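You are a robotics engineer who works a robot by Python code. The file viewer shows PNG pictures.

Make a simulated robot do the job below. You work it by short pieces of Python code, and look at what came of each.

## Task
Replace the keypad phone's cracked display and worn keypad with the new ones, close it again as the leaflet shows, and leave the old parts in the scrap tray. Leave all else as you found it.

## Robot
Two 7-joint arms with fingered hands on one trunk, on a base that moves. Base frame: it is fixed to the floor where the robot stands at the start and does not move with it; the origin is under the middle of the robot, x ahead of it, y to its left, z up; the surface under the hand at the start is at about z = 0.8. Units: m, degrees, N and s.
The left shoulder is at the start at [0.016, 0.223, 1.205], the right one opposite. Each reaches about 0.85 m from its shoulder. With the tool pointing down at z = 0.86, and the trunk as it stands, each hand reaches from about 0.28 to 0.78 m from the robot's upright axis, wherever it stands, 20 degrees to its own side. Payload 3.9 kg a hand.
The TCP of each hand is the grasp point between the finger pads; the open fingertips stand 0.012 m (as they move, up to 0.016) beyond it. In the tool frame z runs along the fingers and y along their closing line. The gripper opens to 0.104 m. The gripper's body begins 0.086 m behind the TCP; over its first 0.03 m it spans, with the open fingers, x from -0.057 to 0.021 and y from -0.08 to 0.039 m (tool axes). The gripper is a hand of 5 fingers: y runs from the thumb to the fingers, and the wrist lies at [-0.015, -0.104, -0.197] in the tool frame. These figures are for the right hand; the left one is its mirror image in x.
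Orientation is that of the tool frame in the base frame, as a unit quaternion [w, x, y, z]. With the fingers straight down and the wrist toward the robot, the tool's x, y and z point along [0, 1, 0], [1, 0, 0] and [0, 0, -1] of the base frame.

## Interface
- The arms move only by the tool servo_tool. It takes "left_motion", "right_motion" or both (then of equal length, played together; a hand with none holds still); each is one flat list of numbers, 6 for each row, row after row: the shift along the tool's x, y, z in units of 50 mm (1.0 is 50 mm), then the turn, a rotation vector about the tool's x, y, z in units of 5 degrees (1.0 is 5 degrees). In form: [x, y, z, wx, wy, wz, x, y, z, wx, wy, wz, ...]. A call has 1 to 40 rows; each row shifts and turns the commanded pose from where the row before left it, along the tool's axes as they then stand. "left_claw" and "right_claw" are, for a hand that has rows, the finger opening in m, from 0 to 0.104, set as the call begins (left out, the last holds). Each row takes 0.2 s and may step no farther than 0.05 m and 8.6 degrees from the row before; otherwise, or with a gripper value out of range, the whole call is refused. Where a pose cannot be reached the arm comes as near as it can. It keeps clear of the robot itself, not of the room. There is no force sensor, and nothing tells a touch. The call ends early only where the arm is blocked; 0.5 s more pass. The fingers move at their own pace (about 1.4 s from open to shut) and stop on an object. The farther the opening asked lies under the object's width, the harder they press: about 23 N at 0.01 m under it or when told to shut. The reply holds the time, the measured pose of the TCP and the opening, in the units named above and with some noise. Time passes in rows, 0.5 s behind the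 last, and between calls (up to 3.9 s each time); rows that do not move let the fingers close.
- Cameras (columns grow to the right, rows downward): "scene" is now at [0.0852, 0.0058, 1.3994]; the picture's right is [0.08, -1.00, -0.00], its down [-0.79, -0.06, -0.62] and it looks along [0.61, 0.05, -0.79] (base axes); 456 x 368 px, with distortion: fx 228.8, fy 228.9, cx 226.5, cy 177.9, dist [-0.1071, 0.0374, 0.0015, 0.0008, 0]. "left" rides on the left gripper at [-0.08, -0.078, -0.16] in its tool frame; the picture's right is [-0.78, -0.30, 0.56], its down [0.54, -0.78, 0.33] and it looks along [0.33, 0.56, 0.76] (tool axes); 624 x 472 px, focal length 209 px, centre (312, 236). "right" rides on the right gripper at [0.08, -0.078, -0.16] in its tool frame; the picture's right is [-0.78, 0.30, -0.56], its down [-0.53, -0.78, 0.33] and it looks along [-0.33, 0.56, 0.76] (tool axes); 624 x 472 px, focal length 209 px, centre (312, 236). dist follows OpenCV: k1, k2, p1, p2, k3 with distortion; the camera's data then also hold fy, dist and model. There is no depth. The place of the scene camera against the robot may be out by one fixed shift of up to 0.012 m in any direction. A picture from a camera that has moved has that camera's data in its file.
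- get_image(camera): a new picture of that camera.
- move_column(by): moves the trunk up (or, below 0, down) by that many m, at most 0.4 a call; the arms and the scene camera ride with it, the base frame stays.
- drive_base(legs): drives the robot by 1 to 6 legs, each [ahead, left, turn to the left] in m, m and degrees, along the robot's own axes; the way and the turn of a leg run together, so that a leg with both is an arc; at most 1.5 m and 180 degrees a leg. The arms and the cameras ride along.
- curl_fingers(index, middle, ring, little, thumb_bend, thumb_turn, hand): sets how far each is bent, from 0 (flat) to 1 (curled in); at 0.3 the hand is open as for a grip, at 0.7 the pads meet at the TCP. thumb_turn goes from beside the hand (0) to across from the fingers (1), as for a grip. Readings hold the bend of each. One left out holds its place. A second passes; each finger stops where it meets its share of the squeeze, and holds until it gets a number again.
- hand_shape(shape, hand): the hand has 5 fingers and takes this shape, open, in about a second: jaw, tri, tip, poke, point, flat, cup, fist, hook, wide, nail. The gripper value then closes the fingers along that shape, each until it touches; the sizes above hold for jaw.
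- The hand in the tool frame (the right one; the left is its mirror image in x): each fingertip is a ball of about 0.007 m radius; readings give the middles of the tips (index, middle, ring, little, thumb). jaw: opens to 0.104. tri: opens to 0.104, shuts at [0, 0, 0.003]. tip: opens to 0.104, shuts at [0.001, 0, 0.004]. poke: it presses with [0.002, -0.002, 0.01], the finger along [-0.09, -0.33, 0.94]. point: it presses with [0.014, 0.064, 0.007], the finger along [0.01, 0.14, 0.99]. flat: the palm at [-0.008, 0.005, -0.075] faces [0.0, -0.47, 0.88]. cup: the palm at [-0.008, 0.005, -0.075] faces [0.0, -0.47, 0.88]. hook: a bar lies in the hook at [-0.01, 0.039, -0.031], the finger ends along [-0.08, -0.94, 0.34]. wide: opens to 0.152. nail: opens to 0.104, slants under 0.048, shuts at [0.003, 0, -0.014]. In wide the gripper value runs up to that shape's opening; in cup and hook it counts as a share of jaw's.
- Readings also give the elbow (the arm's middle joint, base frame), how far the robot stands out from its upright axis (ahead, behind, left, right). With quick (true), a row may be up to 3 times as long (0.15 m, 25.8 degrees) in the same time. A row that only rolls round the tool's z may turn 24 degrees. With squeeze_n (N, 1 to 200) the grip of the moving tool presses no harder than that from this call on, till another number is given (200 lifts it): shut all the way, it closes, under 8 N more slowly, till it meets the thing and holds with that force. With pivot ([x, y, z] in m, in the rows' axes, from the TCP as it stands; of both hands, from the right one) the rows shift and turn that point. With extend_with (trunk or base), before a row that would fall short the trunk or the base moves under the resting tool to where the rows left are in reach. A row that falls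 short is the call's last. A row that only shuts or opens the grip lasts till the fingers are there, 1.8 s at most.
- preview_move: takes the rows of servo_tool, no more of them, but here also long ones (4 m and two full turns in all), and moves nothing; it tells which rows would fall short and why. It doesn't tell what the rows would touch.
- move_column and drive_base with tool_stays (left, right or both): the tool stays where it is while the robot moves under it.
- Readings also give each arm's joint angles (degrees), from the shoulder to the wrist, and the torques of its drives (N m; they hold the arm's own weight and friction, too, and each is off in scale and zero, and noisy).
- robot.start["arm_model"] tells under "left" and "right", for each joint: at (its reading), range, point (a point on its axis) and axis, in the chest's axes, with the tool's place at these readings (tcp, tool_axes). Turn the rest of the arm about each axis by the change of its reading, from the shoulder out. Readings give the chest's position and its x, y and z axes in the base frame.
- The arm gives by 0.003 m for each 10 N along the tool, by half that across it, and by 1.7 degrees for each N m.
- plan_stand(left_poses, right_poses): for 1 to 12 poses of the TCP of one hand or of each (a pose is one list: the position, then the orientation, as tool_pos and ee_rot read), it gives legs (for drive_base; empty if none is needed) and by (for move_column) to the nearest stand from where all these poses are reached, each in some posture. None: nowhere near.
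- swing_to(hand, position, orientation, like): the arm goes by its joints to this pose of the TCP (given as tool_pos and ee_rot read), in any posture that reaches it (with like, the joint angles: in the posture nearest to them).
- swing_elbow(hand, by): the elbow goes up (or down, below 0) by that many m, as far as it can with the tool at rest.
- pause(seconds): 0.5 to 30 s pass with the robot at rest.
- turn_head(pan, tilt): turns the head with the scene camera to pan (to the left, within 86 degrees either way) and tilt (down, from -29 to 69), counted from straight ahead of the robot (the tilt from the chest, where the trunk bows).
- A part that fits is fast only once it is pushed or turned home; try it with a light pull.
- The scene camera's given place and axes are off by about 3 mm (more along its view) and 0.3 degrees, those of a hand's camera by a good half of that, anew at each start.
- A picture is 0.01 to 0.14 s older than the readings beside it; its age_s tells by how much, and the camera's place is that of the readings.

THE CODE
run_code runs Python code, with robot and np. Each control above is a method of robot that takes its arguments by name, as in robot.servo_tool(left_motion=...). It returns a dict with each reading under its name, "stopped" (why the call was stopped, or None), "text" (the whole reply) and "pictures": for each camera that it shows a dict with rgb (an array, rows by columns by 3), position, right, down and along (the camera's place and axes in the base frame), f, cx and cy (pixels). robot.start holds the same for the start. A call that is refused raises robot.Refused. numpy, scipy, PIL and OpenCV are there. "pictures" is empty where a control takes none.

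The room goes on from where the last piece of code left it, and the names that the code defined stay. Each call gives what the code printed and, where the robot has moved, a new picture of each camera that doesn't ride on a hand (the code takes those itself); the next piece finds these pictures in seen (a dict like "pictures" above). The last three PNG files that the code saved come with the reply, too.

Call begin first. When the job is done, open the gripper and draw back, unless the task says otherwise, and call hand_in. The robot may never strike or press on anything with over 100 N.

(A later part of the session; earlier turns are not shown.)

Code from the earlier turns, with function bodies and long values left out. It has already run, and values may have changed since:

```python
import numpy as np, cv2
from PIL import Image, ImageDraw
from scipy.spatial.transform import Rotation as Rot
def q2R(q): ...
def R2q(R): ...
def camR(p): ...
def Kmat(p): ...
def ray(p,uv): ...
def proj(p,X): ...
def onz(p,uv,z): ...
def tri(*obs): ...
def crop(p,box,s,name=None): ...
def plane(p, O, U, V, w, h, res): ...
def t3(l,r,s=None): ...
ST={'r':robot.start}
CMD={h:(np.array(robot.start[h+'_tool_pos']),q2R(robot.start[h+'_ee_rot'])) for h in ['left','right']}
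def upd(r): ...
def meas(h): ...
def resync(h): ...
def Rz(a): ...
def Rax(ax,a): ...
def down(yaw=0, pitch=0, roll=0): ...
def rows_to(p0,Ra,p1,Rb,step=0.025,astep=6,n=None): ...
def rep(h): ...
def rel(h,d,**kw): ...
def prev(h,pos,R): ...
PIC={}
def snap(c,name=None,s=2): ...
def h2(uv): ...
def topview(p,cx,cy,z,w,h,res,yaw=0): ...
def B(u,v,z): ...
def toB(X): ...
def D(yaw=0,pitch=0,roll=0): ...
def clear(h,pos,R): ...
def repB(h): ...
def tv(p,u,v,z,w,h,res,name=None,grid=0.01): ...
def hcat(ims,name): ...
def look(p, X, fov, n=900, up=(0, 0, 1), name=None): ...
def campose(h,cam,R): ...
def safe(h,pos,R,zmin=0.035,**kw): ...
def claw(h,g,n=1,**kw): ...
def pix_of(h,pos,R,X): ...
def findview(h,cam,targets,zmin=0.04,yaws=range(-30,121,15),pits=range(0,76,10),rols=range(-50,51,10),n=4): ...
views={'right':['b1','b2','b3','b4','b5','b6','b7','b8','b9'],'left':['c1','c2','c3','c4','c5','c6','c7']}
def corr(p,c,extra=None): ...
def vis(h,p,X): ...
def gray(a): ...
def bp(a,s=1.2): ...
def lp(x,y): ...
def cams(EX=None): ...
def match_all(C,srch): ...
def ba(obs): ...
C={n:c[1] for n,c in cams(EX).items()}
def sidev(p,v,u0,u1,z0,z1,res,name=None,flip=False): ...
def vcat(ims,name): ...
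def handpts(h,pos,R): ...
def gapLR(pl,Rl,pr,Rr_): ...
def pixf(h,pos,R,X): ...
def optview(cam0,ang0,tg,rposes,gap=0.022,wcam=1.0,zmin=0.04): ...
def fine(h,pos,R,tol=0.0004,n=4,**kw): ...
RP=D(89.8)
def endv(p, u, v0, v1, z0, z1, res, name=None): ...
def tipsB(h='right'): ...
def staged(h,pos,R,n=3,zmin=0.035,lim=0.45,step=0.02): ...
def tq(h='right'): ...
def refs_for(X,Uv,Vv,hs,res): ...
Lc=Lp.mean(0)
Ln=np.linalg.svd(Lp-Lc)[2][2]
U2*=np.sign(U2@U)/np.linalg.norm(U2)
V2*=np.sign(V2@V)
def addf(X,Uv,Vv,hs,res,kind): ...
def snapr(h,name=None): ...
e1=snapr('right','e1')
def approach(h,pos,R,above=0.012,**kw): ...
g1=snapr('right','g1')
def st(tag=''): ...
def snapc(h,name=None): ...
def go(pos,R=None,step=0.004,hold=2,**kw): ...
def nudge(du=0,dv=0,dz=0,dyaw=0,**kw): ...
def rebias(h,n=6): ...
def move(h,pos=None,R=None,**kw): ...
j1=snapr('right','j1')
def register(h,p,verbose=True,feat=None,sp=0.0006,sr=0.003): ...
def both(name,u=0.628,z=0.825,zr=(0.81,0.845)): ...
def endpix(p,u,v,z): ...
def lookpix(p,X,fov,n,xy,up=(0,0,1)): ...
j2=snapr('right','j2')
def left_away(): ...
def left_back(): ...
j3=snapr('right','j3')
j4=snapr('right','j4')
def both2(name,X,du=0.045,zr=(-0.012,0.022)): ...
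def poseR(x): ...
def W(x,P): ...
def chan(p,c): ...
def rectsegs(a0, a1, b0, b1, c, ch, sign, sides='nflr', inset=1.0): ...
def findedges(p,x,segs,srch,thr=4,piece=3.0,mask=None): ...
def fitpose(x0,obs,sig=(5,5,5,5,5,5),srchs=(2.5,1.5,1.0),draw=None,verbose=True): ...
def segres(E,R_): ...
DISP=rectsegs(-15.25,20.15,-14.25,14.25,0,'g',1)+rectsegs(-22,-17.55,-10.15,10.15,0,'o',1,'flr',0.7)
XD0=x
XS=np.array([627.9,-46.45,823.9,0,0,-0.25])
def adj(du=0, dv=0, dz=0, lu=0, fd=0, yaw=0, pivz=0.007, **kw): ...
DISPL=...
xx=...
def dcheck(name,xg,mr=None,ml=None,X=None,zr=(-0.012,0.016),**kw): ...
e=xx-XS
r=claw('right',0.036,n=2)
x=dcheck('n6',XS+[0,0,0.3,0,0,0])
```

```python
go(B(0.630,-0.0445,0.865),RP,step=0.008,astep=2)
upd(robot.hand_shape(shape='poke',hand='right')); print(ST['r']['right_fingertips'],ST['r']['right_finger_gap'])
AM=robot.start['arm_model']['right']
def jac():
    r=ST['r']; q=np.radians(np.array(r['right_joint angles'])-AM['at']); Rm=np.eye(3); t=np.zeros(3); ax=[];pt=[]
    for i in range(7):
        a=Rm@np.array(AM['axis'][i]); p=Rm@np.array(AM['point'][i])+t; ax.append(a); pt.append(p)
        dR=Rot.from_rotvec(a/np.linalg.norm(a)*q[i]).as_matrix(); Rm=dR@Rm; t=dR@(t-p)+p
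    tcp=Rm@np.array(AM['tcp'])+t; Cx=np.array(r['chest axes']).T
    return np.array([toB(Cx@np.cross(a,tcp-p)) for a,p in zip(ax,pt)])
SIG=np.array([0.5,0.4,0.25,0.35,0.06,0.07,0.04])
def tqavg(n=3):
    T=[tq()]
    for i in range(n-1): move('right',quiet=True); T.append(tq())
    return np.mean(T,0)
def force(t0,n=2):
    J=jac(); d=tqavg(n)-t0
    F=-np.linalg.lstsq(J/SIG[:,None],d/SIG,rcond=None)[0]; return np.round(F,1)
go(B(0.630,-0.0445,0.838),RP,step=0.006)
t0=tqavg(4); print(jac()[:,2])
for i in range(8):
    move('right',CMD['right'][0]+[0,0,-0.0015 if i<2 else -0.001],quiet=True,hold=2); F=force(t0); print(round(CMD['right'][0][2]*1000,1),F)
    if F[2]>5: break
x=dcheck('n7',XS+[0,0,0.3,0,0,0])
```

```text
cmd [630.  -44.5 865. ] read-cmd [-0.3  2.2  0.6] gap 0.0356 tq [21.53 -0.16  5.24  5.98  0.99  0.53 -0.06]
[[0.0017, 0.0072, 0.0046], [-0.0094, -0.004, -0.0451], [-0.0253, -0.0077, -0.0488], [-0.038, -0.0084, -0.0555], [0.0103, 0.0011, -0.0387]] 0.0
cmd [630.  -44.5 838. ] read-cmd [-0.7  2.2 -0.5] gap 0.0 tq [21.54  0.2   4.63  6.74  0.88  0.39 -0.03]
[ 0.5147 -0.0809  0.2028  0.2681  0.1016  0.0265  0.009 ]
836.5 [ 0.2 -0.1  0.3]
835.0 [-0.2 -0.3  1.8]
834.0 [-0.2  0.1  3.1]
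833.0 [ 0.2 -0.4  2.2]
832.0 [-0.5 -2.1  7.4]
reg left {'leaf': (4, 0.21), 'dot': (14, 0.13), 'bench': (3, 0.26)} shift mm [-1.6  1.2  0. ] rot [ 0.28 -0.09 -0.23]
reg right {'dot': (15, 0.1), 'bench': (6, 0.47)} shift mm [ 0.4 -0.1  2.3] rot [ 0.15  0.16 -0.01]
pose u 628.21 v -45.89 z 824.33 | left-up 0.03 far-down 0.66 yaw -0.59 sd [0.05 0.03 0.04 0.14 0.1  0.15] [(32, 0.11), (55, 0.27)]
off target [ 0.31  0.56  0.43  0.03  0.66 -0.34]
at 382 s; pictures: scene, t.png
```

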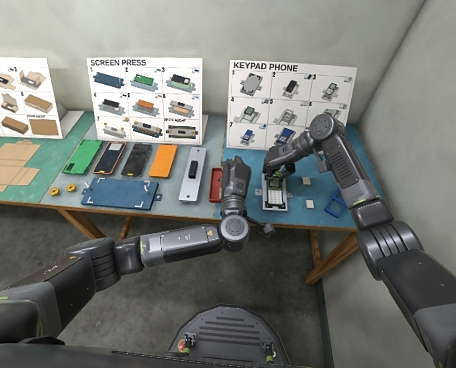

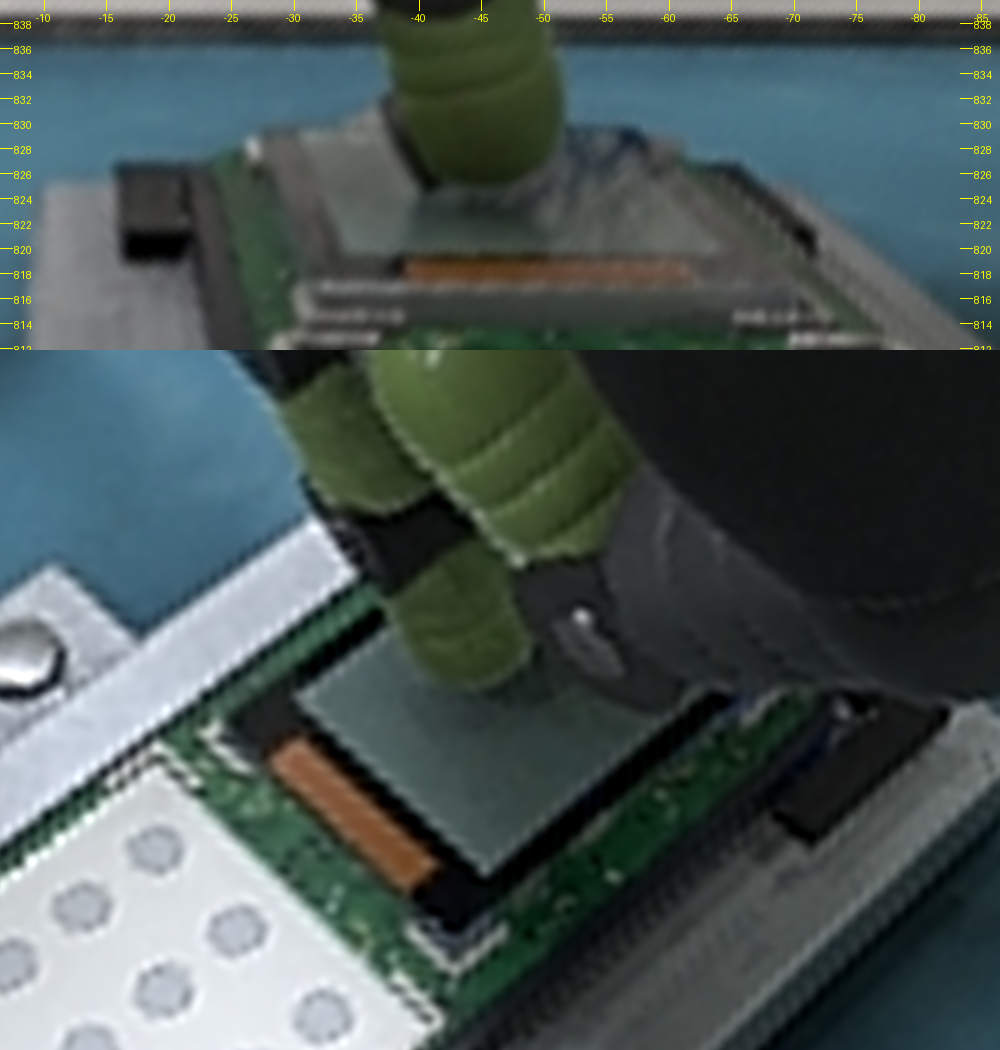

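```python
nudge(dz=6,step=0.0015,hold=0); nudge(dz=25,step=0.008)
staged('right',B(0.70,-0.125,0.86),D(0,10),3); move('right',hold=2,quiet=True)
j5=snapr('right','j5')
x,E,R_=fitpose(XS,[(j5,DISP)],sig=(5,5,0.01,0.01,0.01,5))
hcat([tv(j5,0.628,-0.0467,0.823,0.05,0.06,0.00008,grid=0.005),tv(j5,0.711,-0.06,0.804,0.07,0.07,0.0001,grid=0.005)],'t.png')
```

```text
cmd [630.  -44.5 838. ] read-cmd [-0.3  1.6  0.8] gap 0.0 tq [21.98  0.23  4.97  5.94  0.91  0.41 -0.06]
cmd [630.  -44.5 863. ] read-cmd [-0.   2.8  0.9] gap 0.0 tq [22.12  0.02  4.94  6.    0.93  0.52 -0.09]
right t 394.5 pos [ 0.6724 -0.2308  0.8605] err mm [0.6 2.2 0.5] rot err [-0.1 -0.  -0.3] gap 0.0 stopped None
right B [ 0.7002 -0.1228  0.8605] elbow [ 0.2889 -0.2258  0.9369] j [31.3, 13.2, -18.8, 88.7, 6.8, -68.6, 19.6] out [0.64, 0.356, 0.355, 0.359]
reg right {'leaf': (9, 0.28), 'dot': (12, 0.04), 'bench': (2, 0.34)} shift mm [ 0.6  1.7 -0.3] rot [-0.17  0.21  0.1 ]
pose u 628.12 v -47.29 z 823.90 | left-up 0.00 far-down 0.00 yaw -0.56 sd [0.03 0.03 0.01 0.01 0.01 0.12] [(48, 0.19)]
at 395 s; pictures: scene, t.png
```

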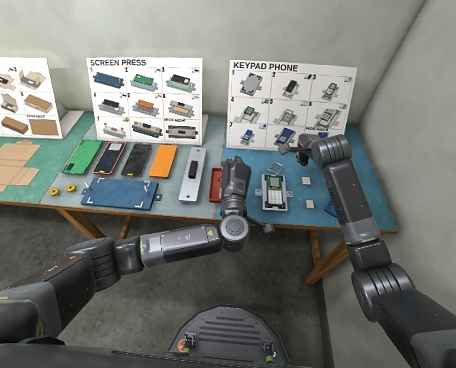

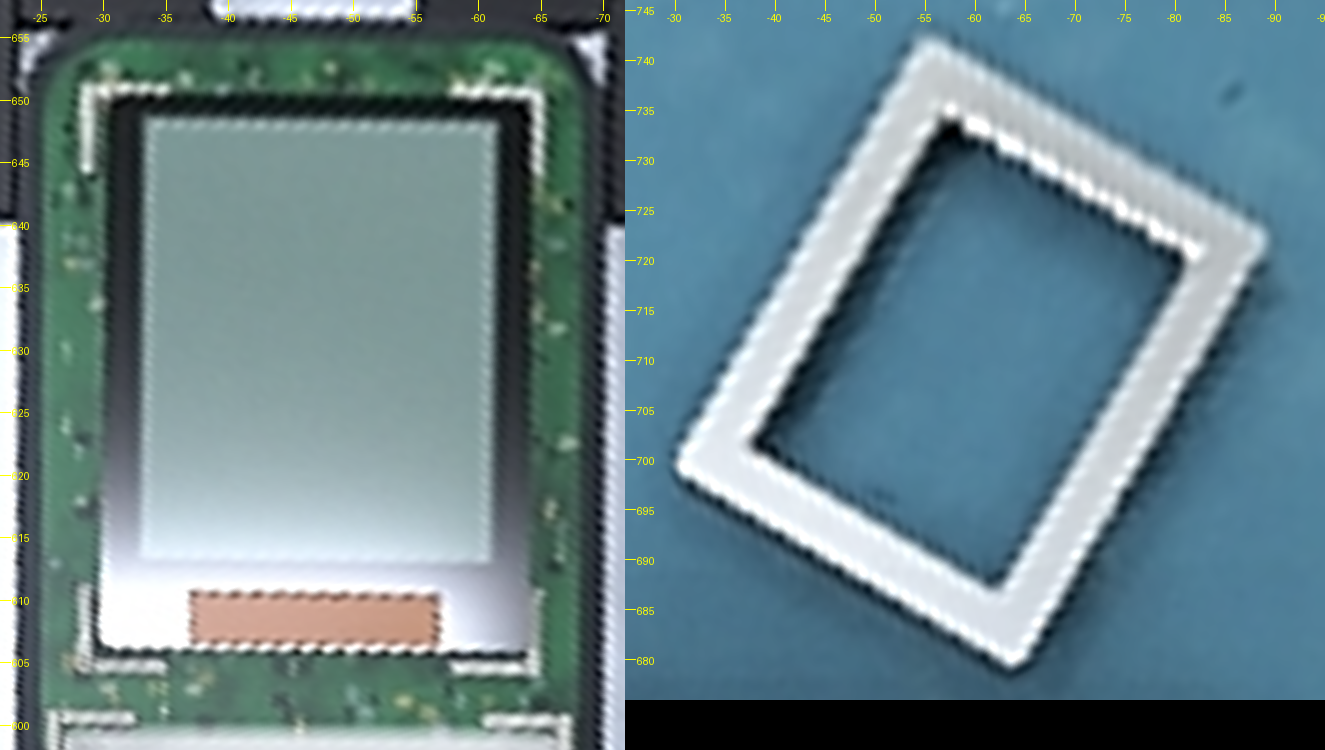

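```python
pl=snapr('left','n8l')
x,E,R_=fitpose(x,[(j5,DISP),(pl,DISPL)])
a=endv(pl,0.606,-0.015,-0.08,0.817,0.835,0.00006); b=endv(PIC['n6l'],0.606,-0.015,-0.08,0.817,0.835,0.00006); c=endv(PIC['k1l'],0.606,-0.015,-0.08,0.817,0.835,0.00006)
vcat([a,b,c],'t2.png')
def leafcell(x,y,w=0.075,h=0.075):
    X=lp(x,y); X=X-Ln*((X-Lc)@Ln); cand=[]
    cs=np.array([X+a*w/2*U2*0.7+b*h/2*V2*0.7 for a in(-1,1) for b in(-1,1)])
    for p in [C[n] for n in views['right']]+[j1,j2,j3,j4,j5,e1,g1]:
        if vis('right',p,cs):
            uv=proj(p,np.array([X,X+U2*0.001,X+V2*0.001])); cand.append((np.linalg.svd(uv[1:]-uv[0])[1][1],p))
    cand.sort(key=lambda t:-t[0]); print([round(c[0],2) for c in cand[:4]])
    ims=[plane(p,X-U2*w/2-V2*h/2,U2,V2,w,h,0.00016).astype(np.float32) for _,p in cand[:4]]
    o=[ims[0]]
    for im in ims[1:]:
        try:
            _,M=cv2.findTransformECC(ims[0].mean(2),im.mean(2),np.eye(2,3,dtype=np.float32),cv2.MOTION_AFFINE)
            o.append(cv2.warpAffine(im,M,im.shape[1::-1],flags=cv2.INTER_LINEAR+cv2.WARP_INVERSE_MAP,borderMode=cv2.BORDER_REPLICATE))
        except Exception as e_: pass
    return Image.fromarray(np.clip(np.mean(o,0),0,255).astype(np.uint8))
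r1=hcat([leafcell(255,520),leafcell(680,520),leafcell(1110,510)],'t.png'); r2=hcat([leafcell(250,790),leafcell(670,770),leafcell(1110,230)],'t.png'); vcat([r1,r2],'t.png')
```

```text
reg left {'leaf': (14, 0.12), 'dot': (14, 0.17), 'bench': (3, 0.32)} shift mm [-1.1  1.3 -0.1] rot [ 0.25 -0.06 -0.28]
pose u 628.04 v -47.28 z 824.37 | left-up 0.99 far-down 0.24 yaw -0.51 sd [0.03 0.03 0.03 0.14 0.1  0.11] [(48, 0.17), (54, 0.24)]
[np.float64(0.61), np.float64(0.58), np.float64(0.55), np.float64(0.51)]
[np.float64(0.87), np.float64(0.84), np.float64(0.83), np.float64(0.82)]
[np.float64(0.71)]
[np.float64(0.93), np.float64(0.92), np.float64(0.92), np.float64(0.92)]
[np.float64(0.77), np.float64(0.75)]
[np.float64(0.85), np.float64(0.78), np.float64(0.7), np.float64(0.66)]
at 395 s; pictures: t2.png, t.png
```

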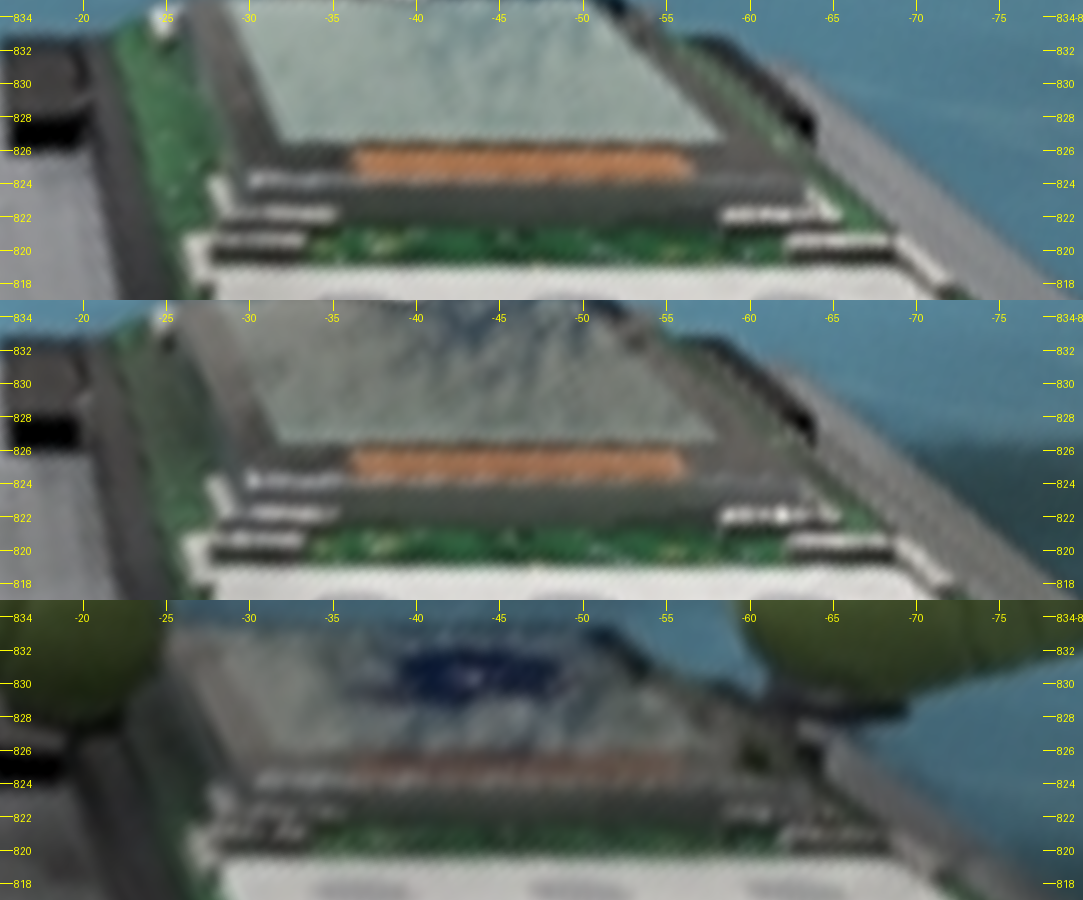

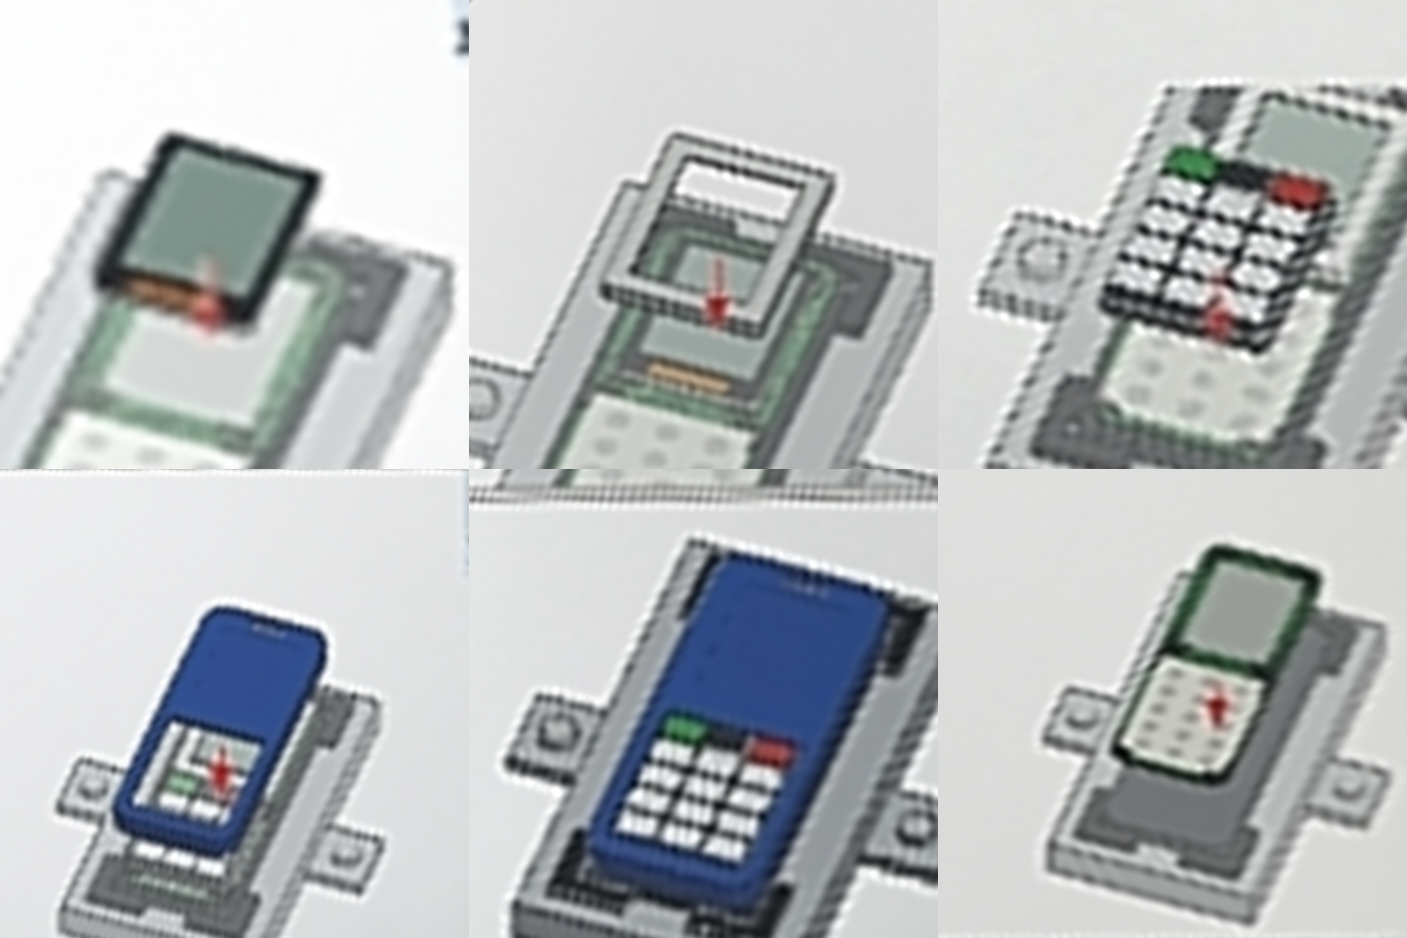

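```python
staged('right',B(0.66,-0.09,0.87),D(45),2)
staged('right',B(0.630,-0.0465,0.86),RP,2)
go(B(0.630,-0.0465,0.839),RP,step=0.006)
t0=tqavg(4)
go(B(0.630,-0.0465,0.8355),RP,step=0.001); print(force(t0))
def dleft(xg):
    pl=snapr('left'); x,E,R_=fitpose(xg,[(pl,DISPL)],sig=(0.01,5,0.3,0.3,0.3,2)); return x
x=dleft([628.05,-47.28,824.3,0.3,0.4,-0.5])
```

```text
right t 397.6 pos [ 0.6377 -0.1903  0.8719] err mm [-0.1  1.8  1.9] rot err [-0.5 -0.2 -0. ] gap 0.0 stopped None
right B [ 0.6596 -0.0882  0.8719] elbow [ 0.3224 -0.2673  0.9782] j [40.4, 21.0, -24.8, 82.6, 47.5, -76.8, -22.7] out [0.623, 0.356, 0.355, 0.406]
right t 400.1 pos [ 0.6158 -0.1414  0.8611] err mm [0.8 3.1 1.1] rot err [-0.1 -0.2 -0.2] gap 0.0 stopped None
right B [ 0.6303 -0.0433  0.8611] elbow [ 0.3606 -0.241   1.0018] j [49.0, 16.9, -31.3, 66.9, 68.5, -88.6, -65.4] out [0.595, 0.355, 0.355, 0.384]
cmd [630.  -46.5 839. ] read-cmd [-0.4  1.2  0.2] gap 0.0 tq [21.85  0.23  5.36  6.3   0.87  0.43  0.01]
cmd [630.  -46.5 835.5] read-cmd [ 0.1  1.6 -0.6] gap 0.0 tq [20.62  0.26  4.72  5.11  0.6   0.11 -0.05]
[0.7 0.6 2.1]
reg left {'leaf': (4, 0.17), 'dot': (14, 0.14), 'bench': (3, 0.49)} shift mm [-1.4  1.4 -0. ] rot [ 0.26 -0.07 -0.27]
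pose u 628.05 v -47.06 z 824.40 | left-up 0.63 far-down 0.55 yaw -0.34 sd [0.01 0.05 0.04 0.13 0.11 0.15] [(58, 0.3)]
at 405 s; pictures: scene
```

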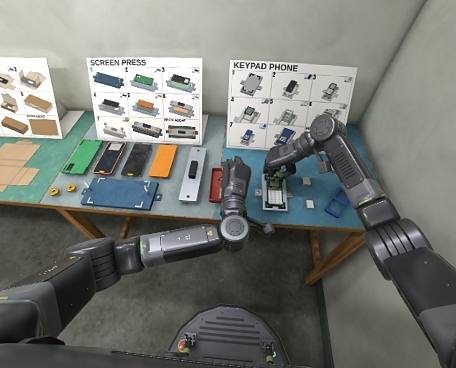

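```python
for i in range(5):
    nudge(dv=0.4); x=dleft(x)
    if x[1]>-46.5: break
nudge(dz=3,step=0.001,hold=0); nudge(dz=22,step=0.008); x=dleft(x)
```

```text
cmd [630.  -46.1 835.5] read-cmd [-0.1  1.6  0.4] gap 0.0 tq [21.35  0.02  4.81  5.39  0.75  0.47 -0.1 ]
reg left {'leaf': (4, 0.13), 'dot': (14, 0.14), 'bench': (4, 0.49)} shift mm [-1.3  1.3 -0.1] rot [ 0.26 -0.07 -0.24]
pose u 628.05 v -46.31 z 824.50 | left-up 0.57 far-down 0.38 yaw -0.65 sd [0.01 0.04 0.03 0.13 0.09 0.19] [(56, 0.22)]
cmd [630.  -46.1 838.5] read-cmd [0.4 1.7 0. ] gap 0.0 tq [21.93  0.12  5.37  5.87  0.86  0.48 -0.01]
cmd [630.  -46.1 860.5] read-cmd [ 1.1  1.6 -1.3] gap 0.0 tq [22.24  0.09  5.13  5.82  0.85  0.4   0.03]
reg left {'leaf': (10, 0.16), 'dot': (14, 0.11), 'bench': (3, 0.48)} shift mm [-1.4  1.3 -0.1] rot [ 0.25 -0.06 -0.27]
pose u 628.05 v -46.44 z 824.53 | left-up 0.57 far-down 0.31 yaw -0.50 sd [0.01 0.04 0.03 0.13 0.1  0.19] [(58, 0.24)]
at 412 s; pictures: scene
```

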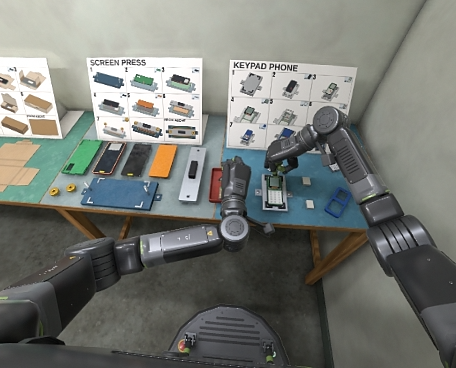

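```python
def FR(L=25.0,Wd=20.0,l=19.5,w=14.5,so='nflr',si='nflr',c=0): return rectsegs(-L,L,-Wd,Wd,c,'R',1,so,1.5)+rectsegs(-l,l,-w,w,c,'R',-1,si,1.0)
xf,E,R_=fitpose([710.75,-59.6,804.0,0,0,-30.3],[(j5,FR(si='nlr')),(j1,FR(si='nlr'))],sig=(5,5,0.01,0.01,0.01,5)); segres(E,R_)
xs_,E,R_=fitpose([628,-46.6,825.3,0,0,-0.25],[(g1,FR(si='nlr')),(e1,FR(si='nlr'))],sig=(5,5,0.01,0.01,0.01,5)); segres(E,R_)
go(B(0.66,-0.05,0.865),step=0.012,hold=0)
upd(robot.hand_shape(shape='nail',hand='right')); claw('right',0.044,n=4)
yf=90+xf[5]; RF=D(yf,1.0,5.0)
ax=Rz(xf[5])@np.array([1.,0,0]); lf=Rz(xf[5])@np.array([0,1.,0])
PF=B(*(np.array([xf[0],xf[1],800])+ax*0.7+lf*0.0+np.array([0,-0.7,0]))/1000)
print(prev('right',PF-[0,0,0.006],RF).split('\n')[0],clear('right',PF-[0,0,0.006],RF),gapLR(*CMD['left'],PF,RF),gapLR(*CMD['left'],PF+[0,0,0.05],RF))
```

```text
pose u 710.80 v -59.61 z 804.00 | left-up 0.00 far-down -0.00 yaw -30.25 sd [0.02 0.02 0.01 0.01 0.01 0.07] [(89, 0.1), (89, 0.1)]
{0: 0.1, 1: 0.26, 2: 0.1, 3: 0.21, 4: 0.0, 5: -0.0, 6: -0.0}
{0: 0.1, 1: 0.27, 2: 0.11, 3: 0.11, 4: -0.09, 5: 0.0, 6: -0.11}
pose u 627.70 v -46.67 z 825.31 | left-up -0.00 far-down -0.00 yaw -0.28 sd [0.01 0.01 0.01 0.01 0.01 0.05] [(89, 0.18), (89, 0.12)]
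{0: 0.05, 1: 0.36, 2: 0.16, 3: 0.08, 4: -0.0, 5: 0.14, 6: 0.08}
{0: 0.05, 1: 0.43, 2: 0.18, 3: 0.14, 4: -0.0, 5: 0.06, 6: 0.08}
cmd [660. -50. 865.] read-cmd [0.  1.4 1.2] gap 0.0 tq [22.93 -0.02  4.74  5.93  0.77  0.51 -0.05]
every row is in reach {'bench': -0.004, 'leaf': 0.008, 'wall': 0.195} 0.10350960270738269 0.10039792244184689
at 416 s; pictures: scene
```

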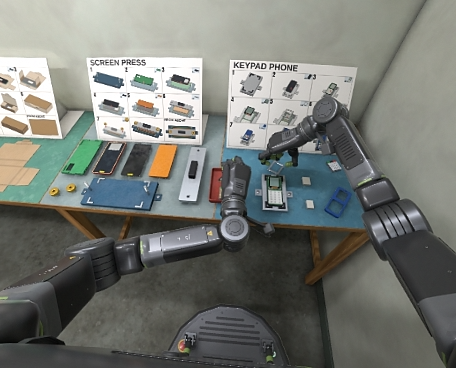

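```python
go(PF+[0,0,0.05],RF,step=0.012,astep=4,hold=0)
go(PF+[0,0,0.012],RF,step=0.008)
go(PF+[0,0,-0.001],RF,step=0.003)
t0=tqavg(4)
for i in range(7):
    move('right',CMD['right'][0]+[0,0,-0.0015 if i<2 else -0.0007],quiet=True,hold=2); F=force(t0); print(round(CMD['right'][0][2]*1000,1),F)
    if F[2]>1.2: break
pr=snapr('right','p1r'); look(pr,B(0.711,-0.0596,0.803),(0.11,0.08),1000,name='t.png')
tp=np.array(ST['r']['right_fingertips'])[[0,4]]; print(tp, toB(CMD['right'][0]+tp@CMD['right'][1].T))
```

```text
cmd [711.4 -60.7 850. ] read-cmd [ 1.   2.2 -0.9] gap 0.0447 tq [23.06  0.76  4.29  7.21  0.76  0.72 -0.03]
cmd [711.4 -60.7 812. ] read-cmd [ 1.   0.5 -1.4] gap 0.0447 tq [24.35 -0.09  4.09  6.5   0.9   0.68 -0.07]
cmd [711.4 -60.7 799. ] read-cmd [ 0.2  2.5 -0.9] gap 0.0447 tq [23.18 -0.02  3.27  7.18  0.78  0.47  0.03]
797.5 [-0.4 -0.4  0.9]
796.0 [-0.1 -0.3  0.2]
795.3 [-0.1  0.1 -0.4]
794.6 [-0.   0.2 -0.7]
793.9 [ 0.  -0.1 -0. ]
793.2 [ 0.3 -1.4  2.7]
reg right {'leaf': (4, 0.23), 'dot': (15, 0.08), 'bench': (3, 0.69)} shift mm [-0.   1.3 -0.7] rot [-0.24  0.34  0.12]
[[ 0.0015  0.0287 -0.0144]
 [ 0.0012 -0.0297 -0.0159]] [[ 0.7255 -0.036   0.8082]
 [ 0.6965 -0.0866  0.8086]]
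at 430 s; pictures: scene, t.png
```

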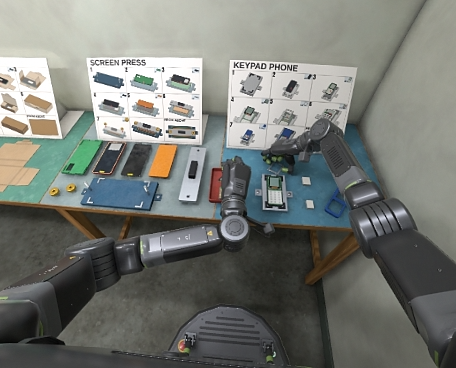

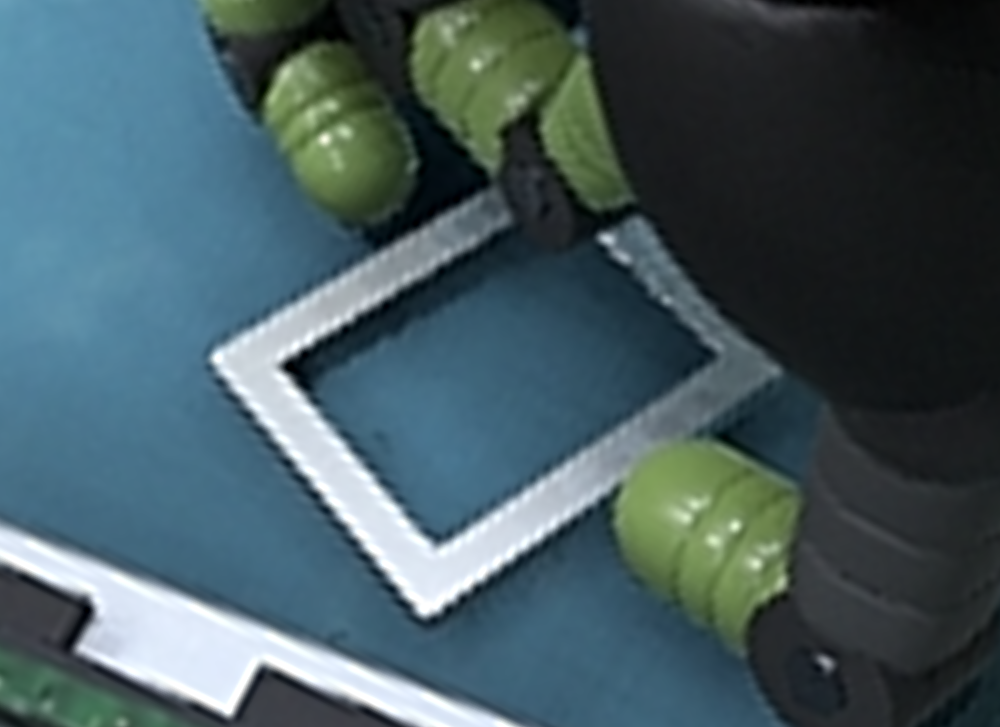

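```python
nudge(dz=0.5)
r=claw('right',0.0,squeeze_n=6); r=claw('right',0.0,n=2); r=claw('right',0.0,n=2,squeeze_n=8); print(r['right_finger_gap'],tq(),np.array(r['right_fingertips'])[[0,4]])
pr=snapr('right','p2r'); x,E,R_=fitpose(xf,[(pr,FR(si='nlr'))],sig=(5,5,0.01,0.01,0.01,5))
nudge(dz=4,step=0.001)
pr=snapr('right','p3r'); a=look(pr,B(0.711,-0.0596,0.807),(0.11,0.08),700)
if ST['r']['right_finger_gap']>0.03:
    nudge(dz=36,step=0.005)
    pr=snapr('right','p4r'); pl=snapr('left','p4l')
    vcat([hcat([a,look(pr,B(0.711,-0.0596,0.843),(0.11,0.08),700)],'t.png'),look(pl,B(0.711,-0.0596,0.843),(0.11,0.04),1400)],'t.png')
```

```text
cmd [711.4 -60.7 793.7] read-cmd [0.4 1.7 0.5] gap 0.0447 tq [22.02  0.2   2.91  5.17  0.52  0.4  -0.17]
0.0346 [21.89 -0.39  2.39  6.02  0.55  0.24 -0.03] [[ 0.0026  0.0234 -0.0132]
 [ 0.0026 -0.026  -0.0154]]
reg right {'leaf': (4, 0.2), 'dot': (15, 0.07), 'bench': (3, 0.51)} shift mm [-0.8  0.6 -1.2] rot [-0.24  0.36  0.15]
pose u 709.86 v -60.28 z 804.00 | left-up 0.00 far-down -0.00 yaw -29.91 sd [0.03 0.03 0.01 0.01 0.01 0.1 ] [(74, 0.05)]
cmd [711.4 -60.7 797.7] read-cmd [ 1.   3.1 -1.2] gap 0.034 tq [23.37  0.52  3.14  7.17  0.73  0.4   0.02]
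reg right {'leaf': (3, 0.17), 'dot': (15, 0.06), 'bench': (3, 0.6)} shift mm [-0.1  1.1 -2.1] rot [-0.16  0.37  0.13]
cmd [711.4 -60.7 833.7] read-cmd [-0.   1.  -1.2] gap 0.034 tq [24.63 -0.05  4.14  6.44  0.86  0.65 -0.06]
reg right {'leaf': (3, 0.2), 'dot': (15, 0.05), 'bench': (3, 0.6)} shift mm [-0.5  0.6 -2.4] rot [-0.27  0.34  0.11]
reg left {'leaf': (8, 0.15), 'dot': (14, 0.15), 'bench': (2, 0.34)} shift mm [-1.3  1.3 -0.1] rot [ 0.24 -0.05 -0.28]
at 437 s; pictures: scene, t.png
```

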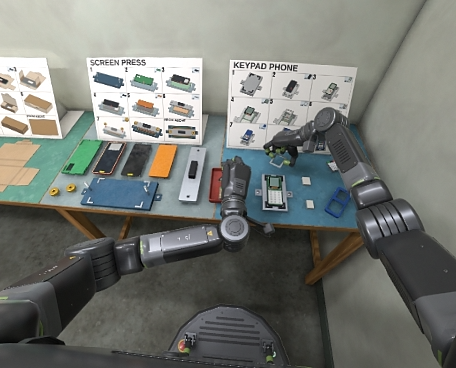

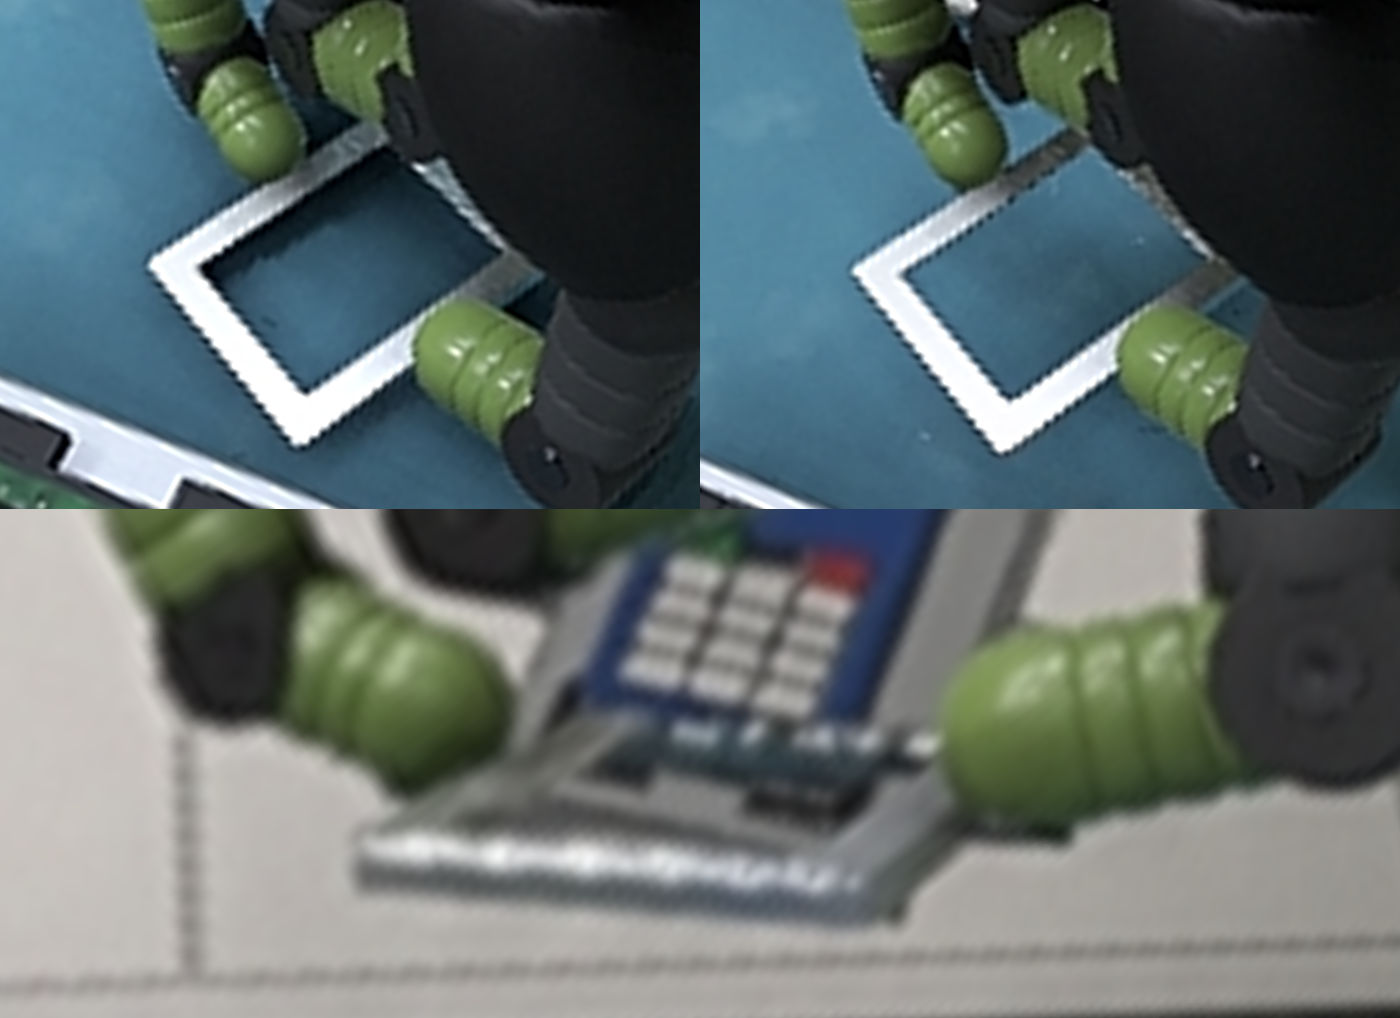

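```python
RS=D(89.75,1.0,5.0)
go(B(0.6295,-0.0475,0.834),RS,step=0.008,astep=3)
XF=np.array([627.8,-46.6,825.3,0,0,-0.28])
pl,pr=both2('p5',(0.628,-0.0466,0.840),du=0.045,zr=(-0.016,0.014))
x,E,R_=fitpose([628,-47,842,0,-5,0],[(pr,FR(si='nlr'))],sig=(5,5,0.5,0.5,0.5,5),srchs=(4,2.5,1.2),draw='t2.png')
```

```text
cmd [629.5 -47.5 834. ] read-cmd [ 1.8  2.2 -1. ] gap 0.0339 tq [22.59 -0.34  4.63  5.98  0.87  0.18 -0.02]
reg left {'leaf': (5, 0.35), 'dot': (14, 0.14), 'bench': (3, 0.23)} shift mm [-1.3  1.2  0. ] rot [ 0.22 -0.09 -0.22]
reg right {'dot': (15, 0.08), 'bench': (7, 0.24)} shift mm [ 0.8  0.7 -1.3] rot [0.07 0.18 0.07]
pose u 628.49 v -47.06 z 842.26 | left-up 0.42 far-down -2.87 yaw -0.88 sd [0.12 0.2  0.37 0.31 0.32 0.17] [(62, 0.26)]
at 440 s; pictures: scene, t.png, t2.png
```

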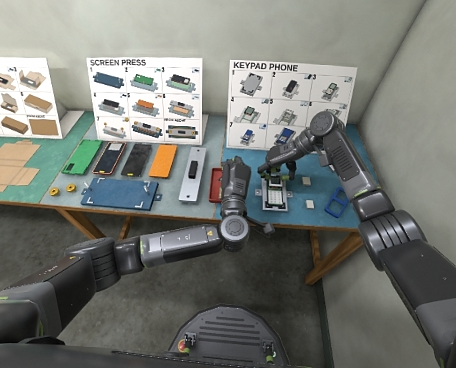

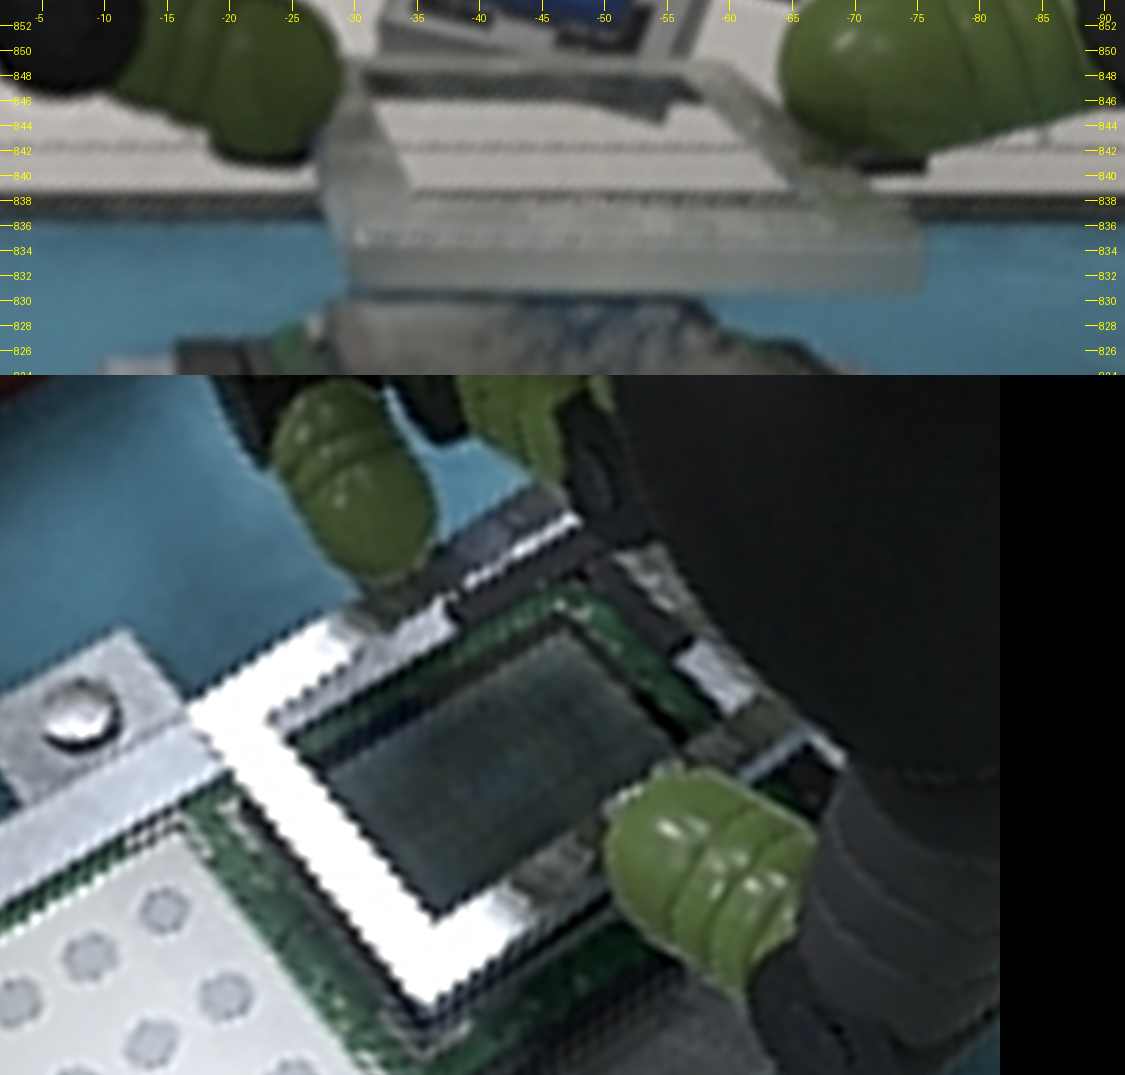

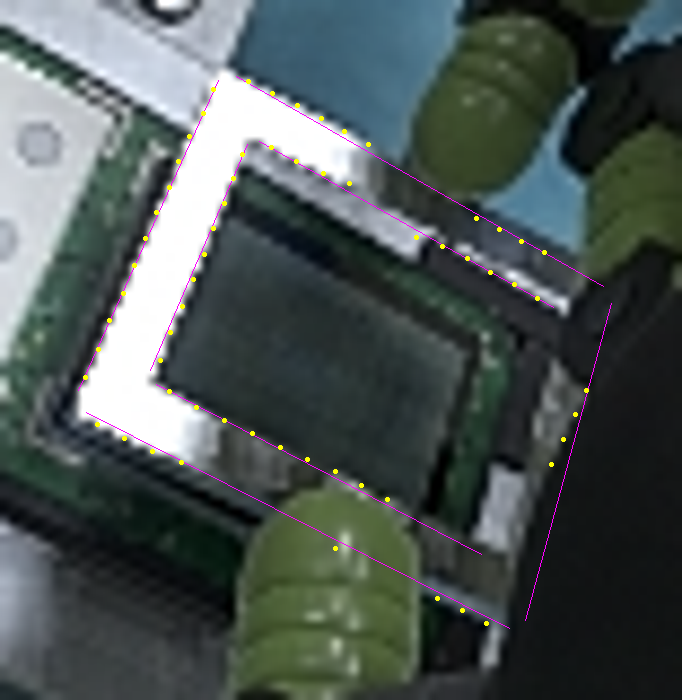

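```python
adj(du=-0.6,dv=0.4,fd=5.0,yaw=0.5,pivz=0.008,astep=1.5)
adj(dz=-11)
def frameviews(name,zc):
    pl=snapr('left',name+'l'); pr=snapr('right',name+'r')
    a=endv(pl,0.6028,-0.018,-0.076,zc-0.008,zc+0.004,0.00005); b=endv(pl,0.6528,-0.018,-0.076,zc-0.004,zc+0.004,0.00005)
    vcat([b,a,look(pr,B(0.626,-0.0468,0.826),(0.085,0.062),1000)],'t.png'); return pl,pr
pl,pr=frameviews('p6',0.832)
```

```text
cmd [628.2 -47.1 834. ] read-cmd [ 1.2  2.6 -0.9] gap 0.0339 tq [22.97  0.27  3.98  6.33  0.92  0.15  0.01]
cmd [628.2 -47.1 823. ] read-cmd [0.1 3.7 0.6] gap 0.0339 tq [22.89 -0.01  4.42  6.45  0.98  0.08  0.01]
reg left {'leaf': (5, 0.25), 'dot': (14, 0.17), 'bench': (2, 0.4)} shift mm [-1.4  1.4 -0. ] rot [ 0.24 -0.05 -0.29]
reg right {'dot': (15, 0.06), 'bench': (6, 0.33)} shift mm [ 0.4  0.7 -1.7] rot [0.03 0.26 0.1 ]
at 443 s; pictures: scene, t.png
```

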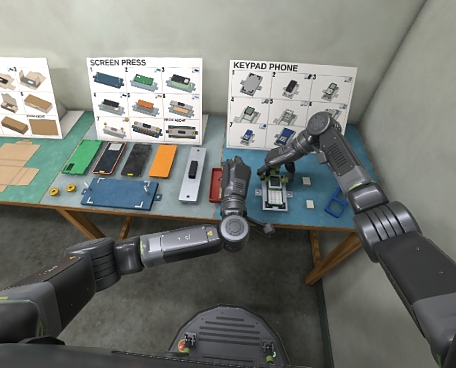

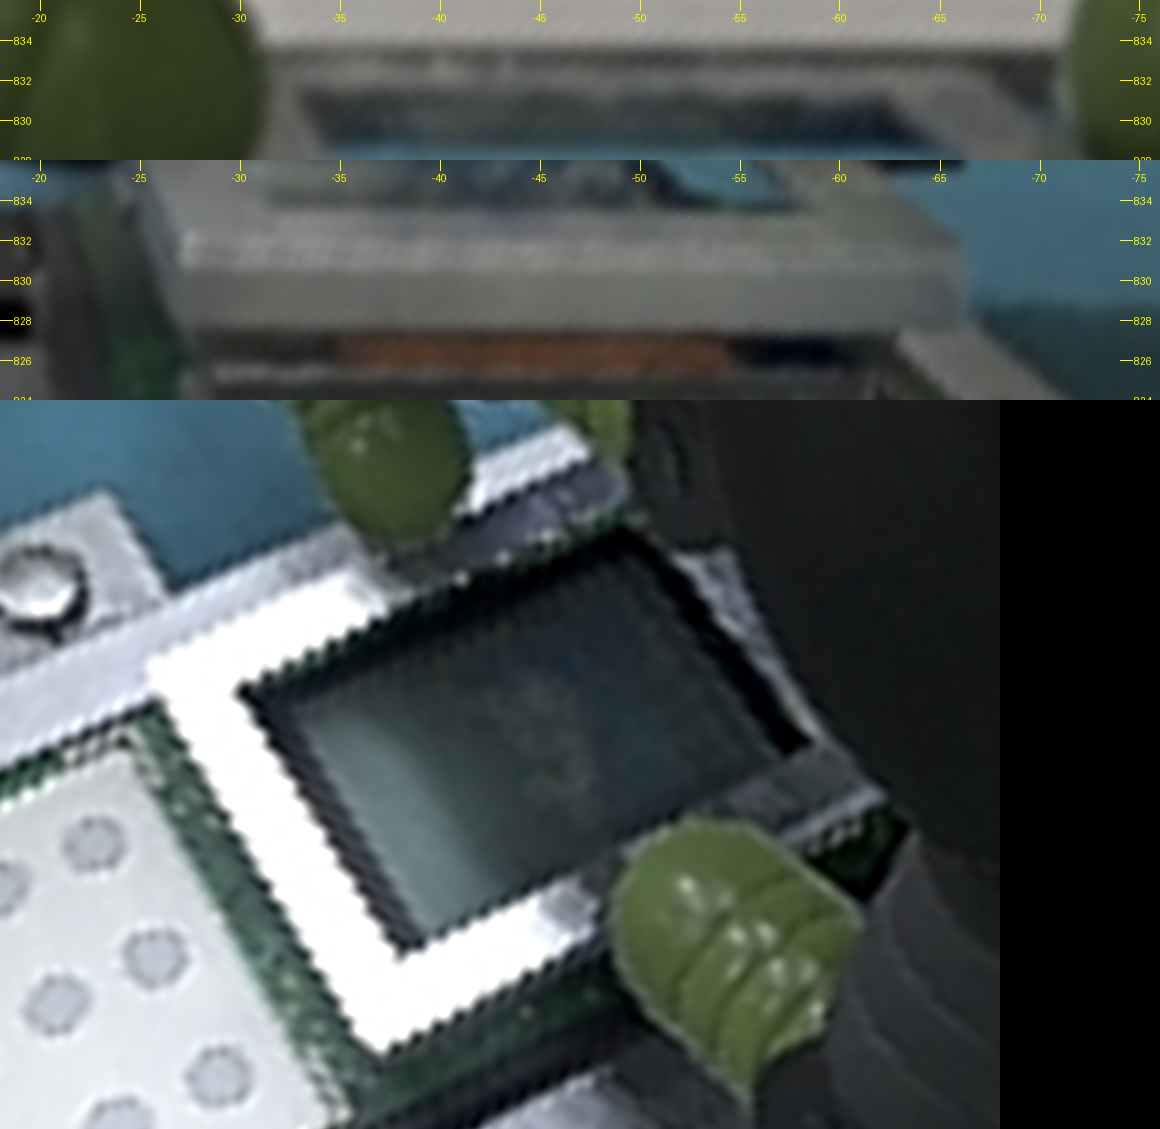

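```python
FRR=rectsegs(-25.1,25.1,-20.1,20.1,0,'R',1,'n',1.5)+rectsegs(-25.1,-4,-20.1,20.1,0,'R',1,'lr',1.5)+rectsegs(-19.5,19.5,-14.5,14.5,0,'R',-1,'nlr',1.0)
FRL=[((-25,-18,-4.1),(-25,18,-4.1),(0,0,-1),'g',-1),((-25,20,-0.6),(-25,20,-3.4),(0,1,0),'g',-1),((-24.5,-20,-0.4),(-24.5,-20,-2.2),(0,-1,0),'b',1),((19.5,-12,0),(19.5,12,0),(0,0,-1),'g',-1)]
x,E,R_=fitpose([627.8,-46.7,832,0,-1.7,-0.3],[(pr,FRR),(pl,FRL)],draw='t2.png'); segres(E,R_)
h7=register('right',PIC['h7r'])
xr,E,R_=fitpose(XF,[(h7,FRR)],sig=(5,5,0.01,0.01,0.01,5)); segres(E,R_)
xr,E,R_=fitpose(XF,[(register('right',g1),FRR)],sig=(5,5,0.01,0.01,0.01,5)); segres(E,R_)
endv(register('left',PIC['h7']),0.6028,-0.018,-0.076,0.818,0.83,0.00005,'t.png')
```

```text
pose u 628.11 v -46.65 z 832.04 | left-up 1.02 far-down -1.23 yaw 0.39 sd [0.04 0.04 0.03 0.15 0.07 0.14] [(56, 0.15), (20, 0.11)]
{0: 0.11, 1: 0.1, 2: 0.38, 3: -0.15, 4: -0.04, 5: -0.11}
{0: -0.0, 2: -0.24, 3: -0.02}
reg right {'dot': (15, 0.07), 'bench': (4, 0.23)} shift mm [ 0.2 -0.3 -0.1] rot [-0.08  0.1   0.23]
pose u 627.58 v -46.43 z 825.30 | left-up -0.00 far-down 0.00 yaw -0.13 sd [0.03 0.04 0.01 0.01 0.01 0.12] [(52, 0.1)]
{0: -0.01, 1: -0.06, 2: -0.19, 3: 0.09, 4: 0.17, 5: 0.08}
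reg right {'leaf': (9, 0.23), 'dot': (15, 0.04), 'bench': (3, 0.21)} shift mm [0.  0.3 0.3] rot [-0.08  0.02 -0.02]
pose u 627.62 v -46.58 z 825.30 | left-up -0.00 far-down 0.00 yaw -0.33 sd [0.02 0.02 0.01 0.01 0.01 0.09] [(57, 0.1)]
{0: -0.01, 1: 0.07, 2: 0.06, 3: 0.05, 4: 0.15, 5: 0.08}
reg left {'leaf': (6, 0.23), 'dot': (15, 0.19), 'bench': (2, 0.28)} shift mm [-0.6  0.4  0.6] rot [-0.03  0.13 -0.07]
at 443 s; pictures: t2.png, t.png
```

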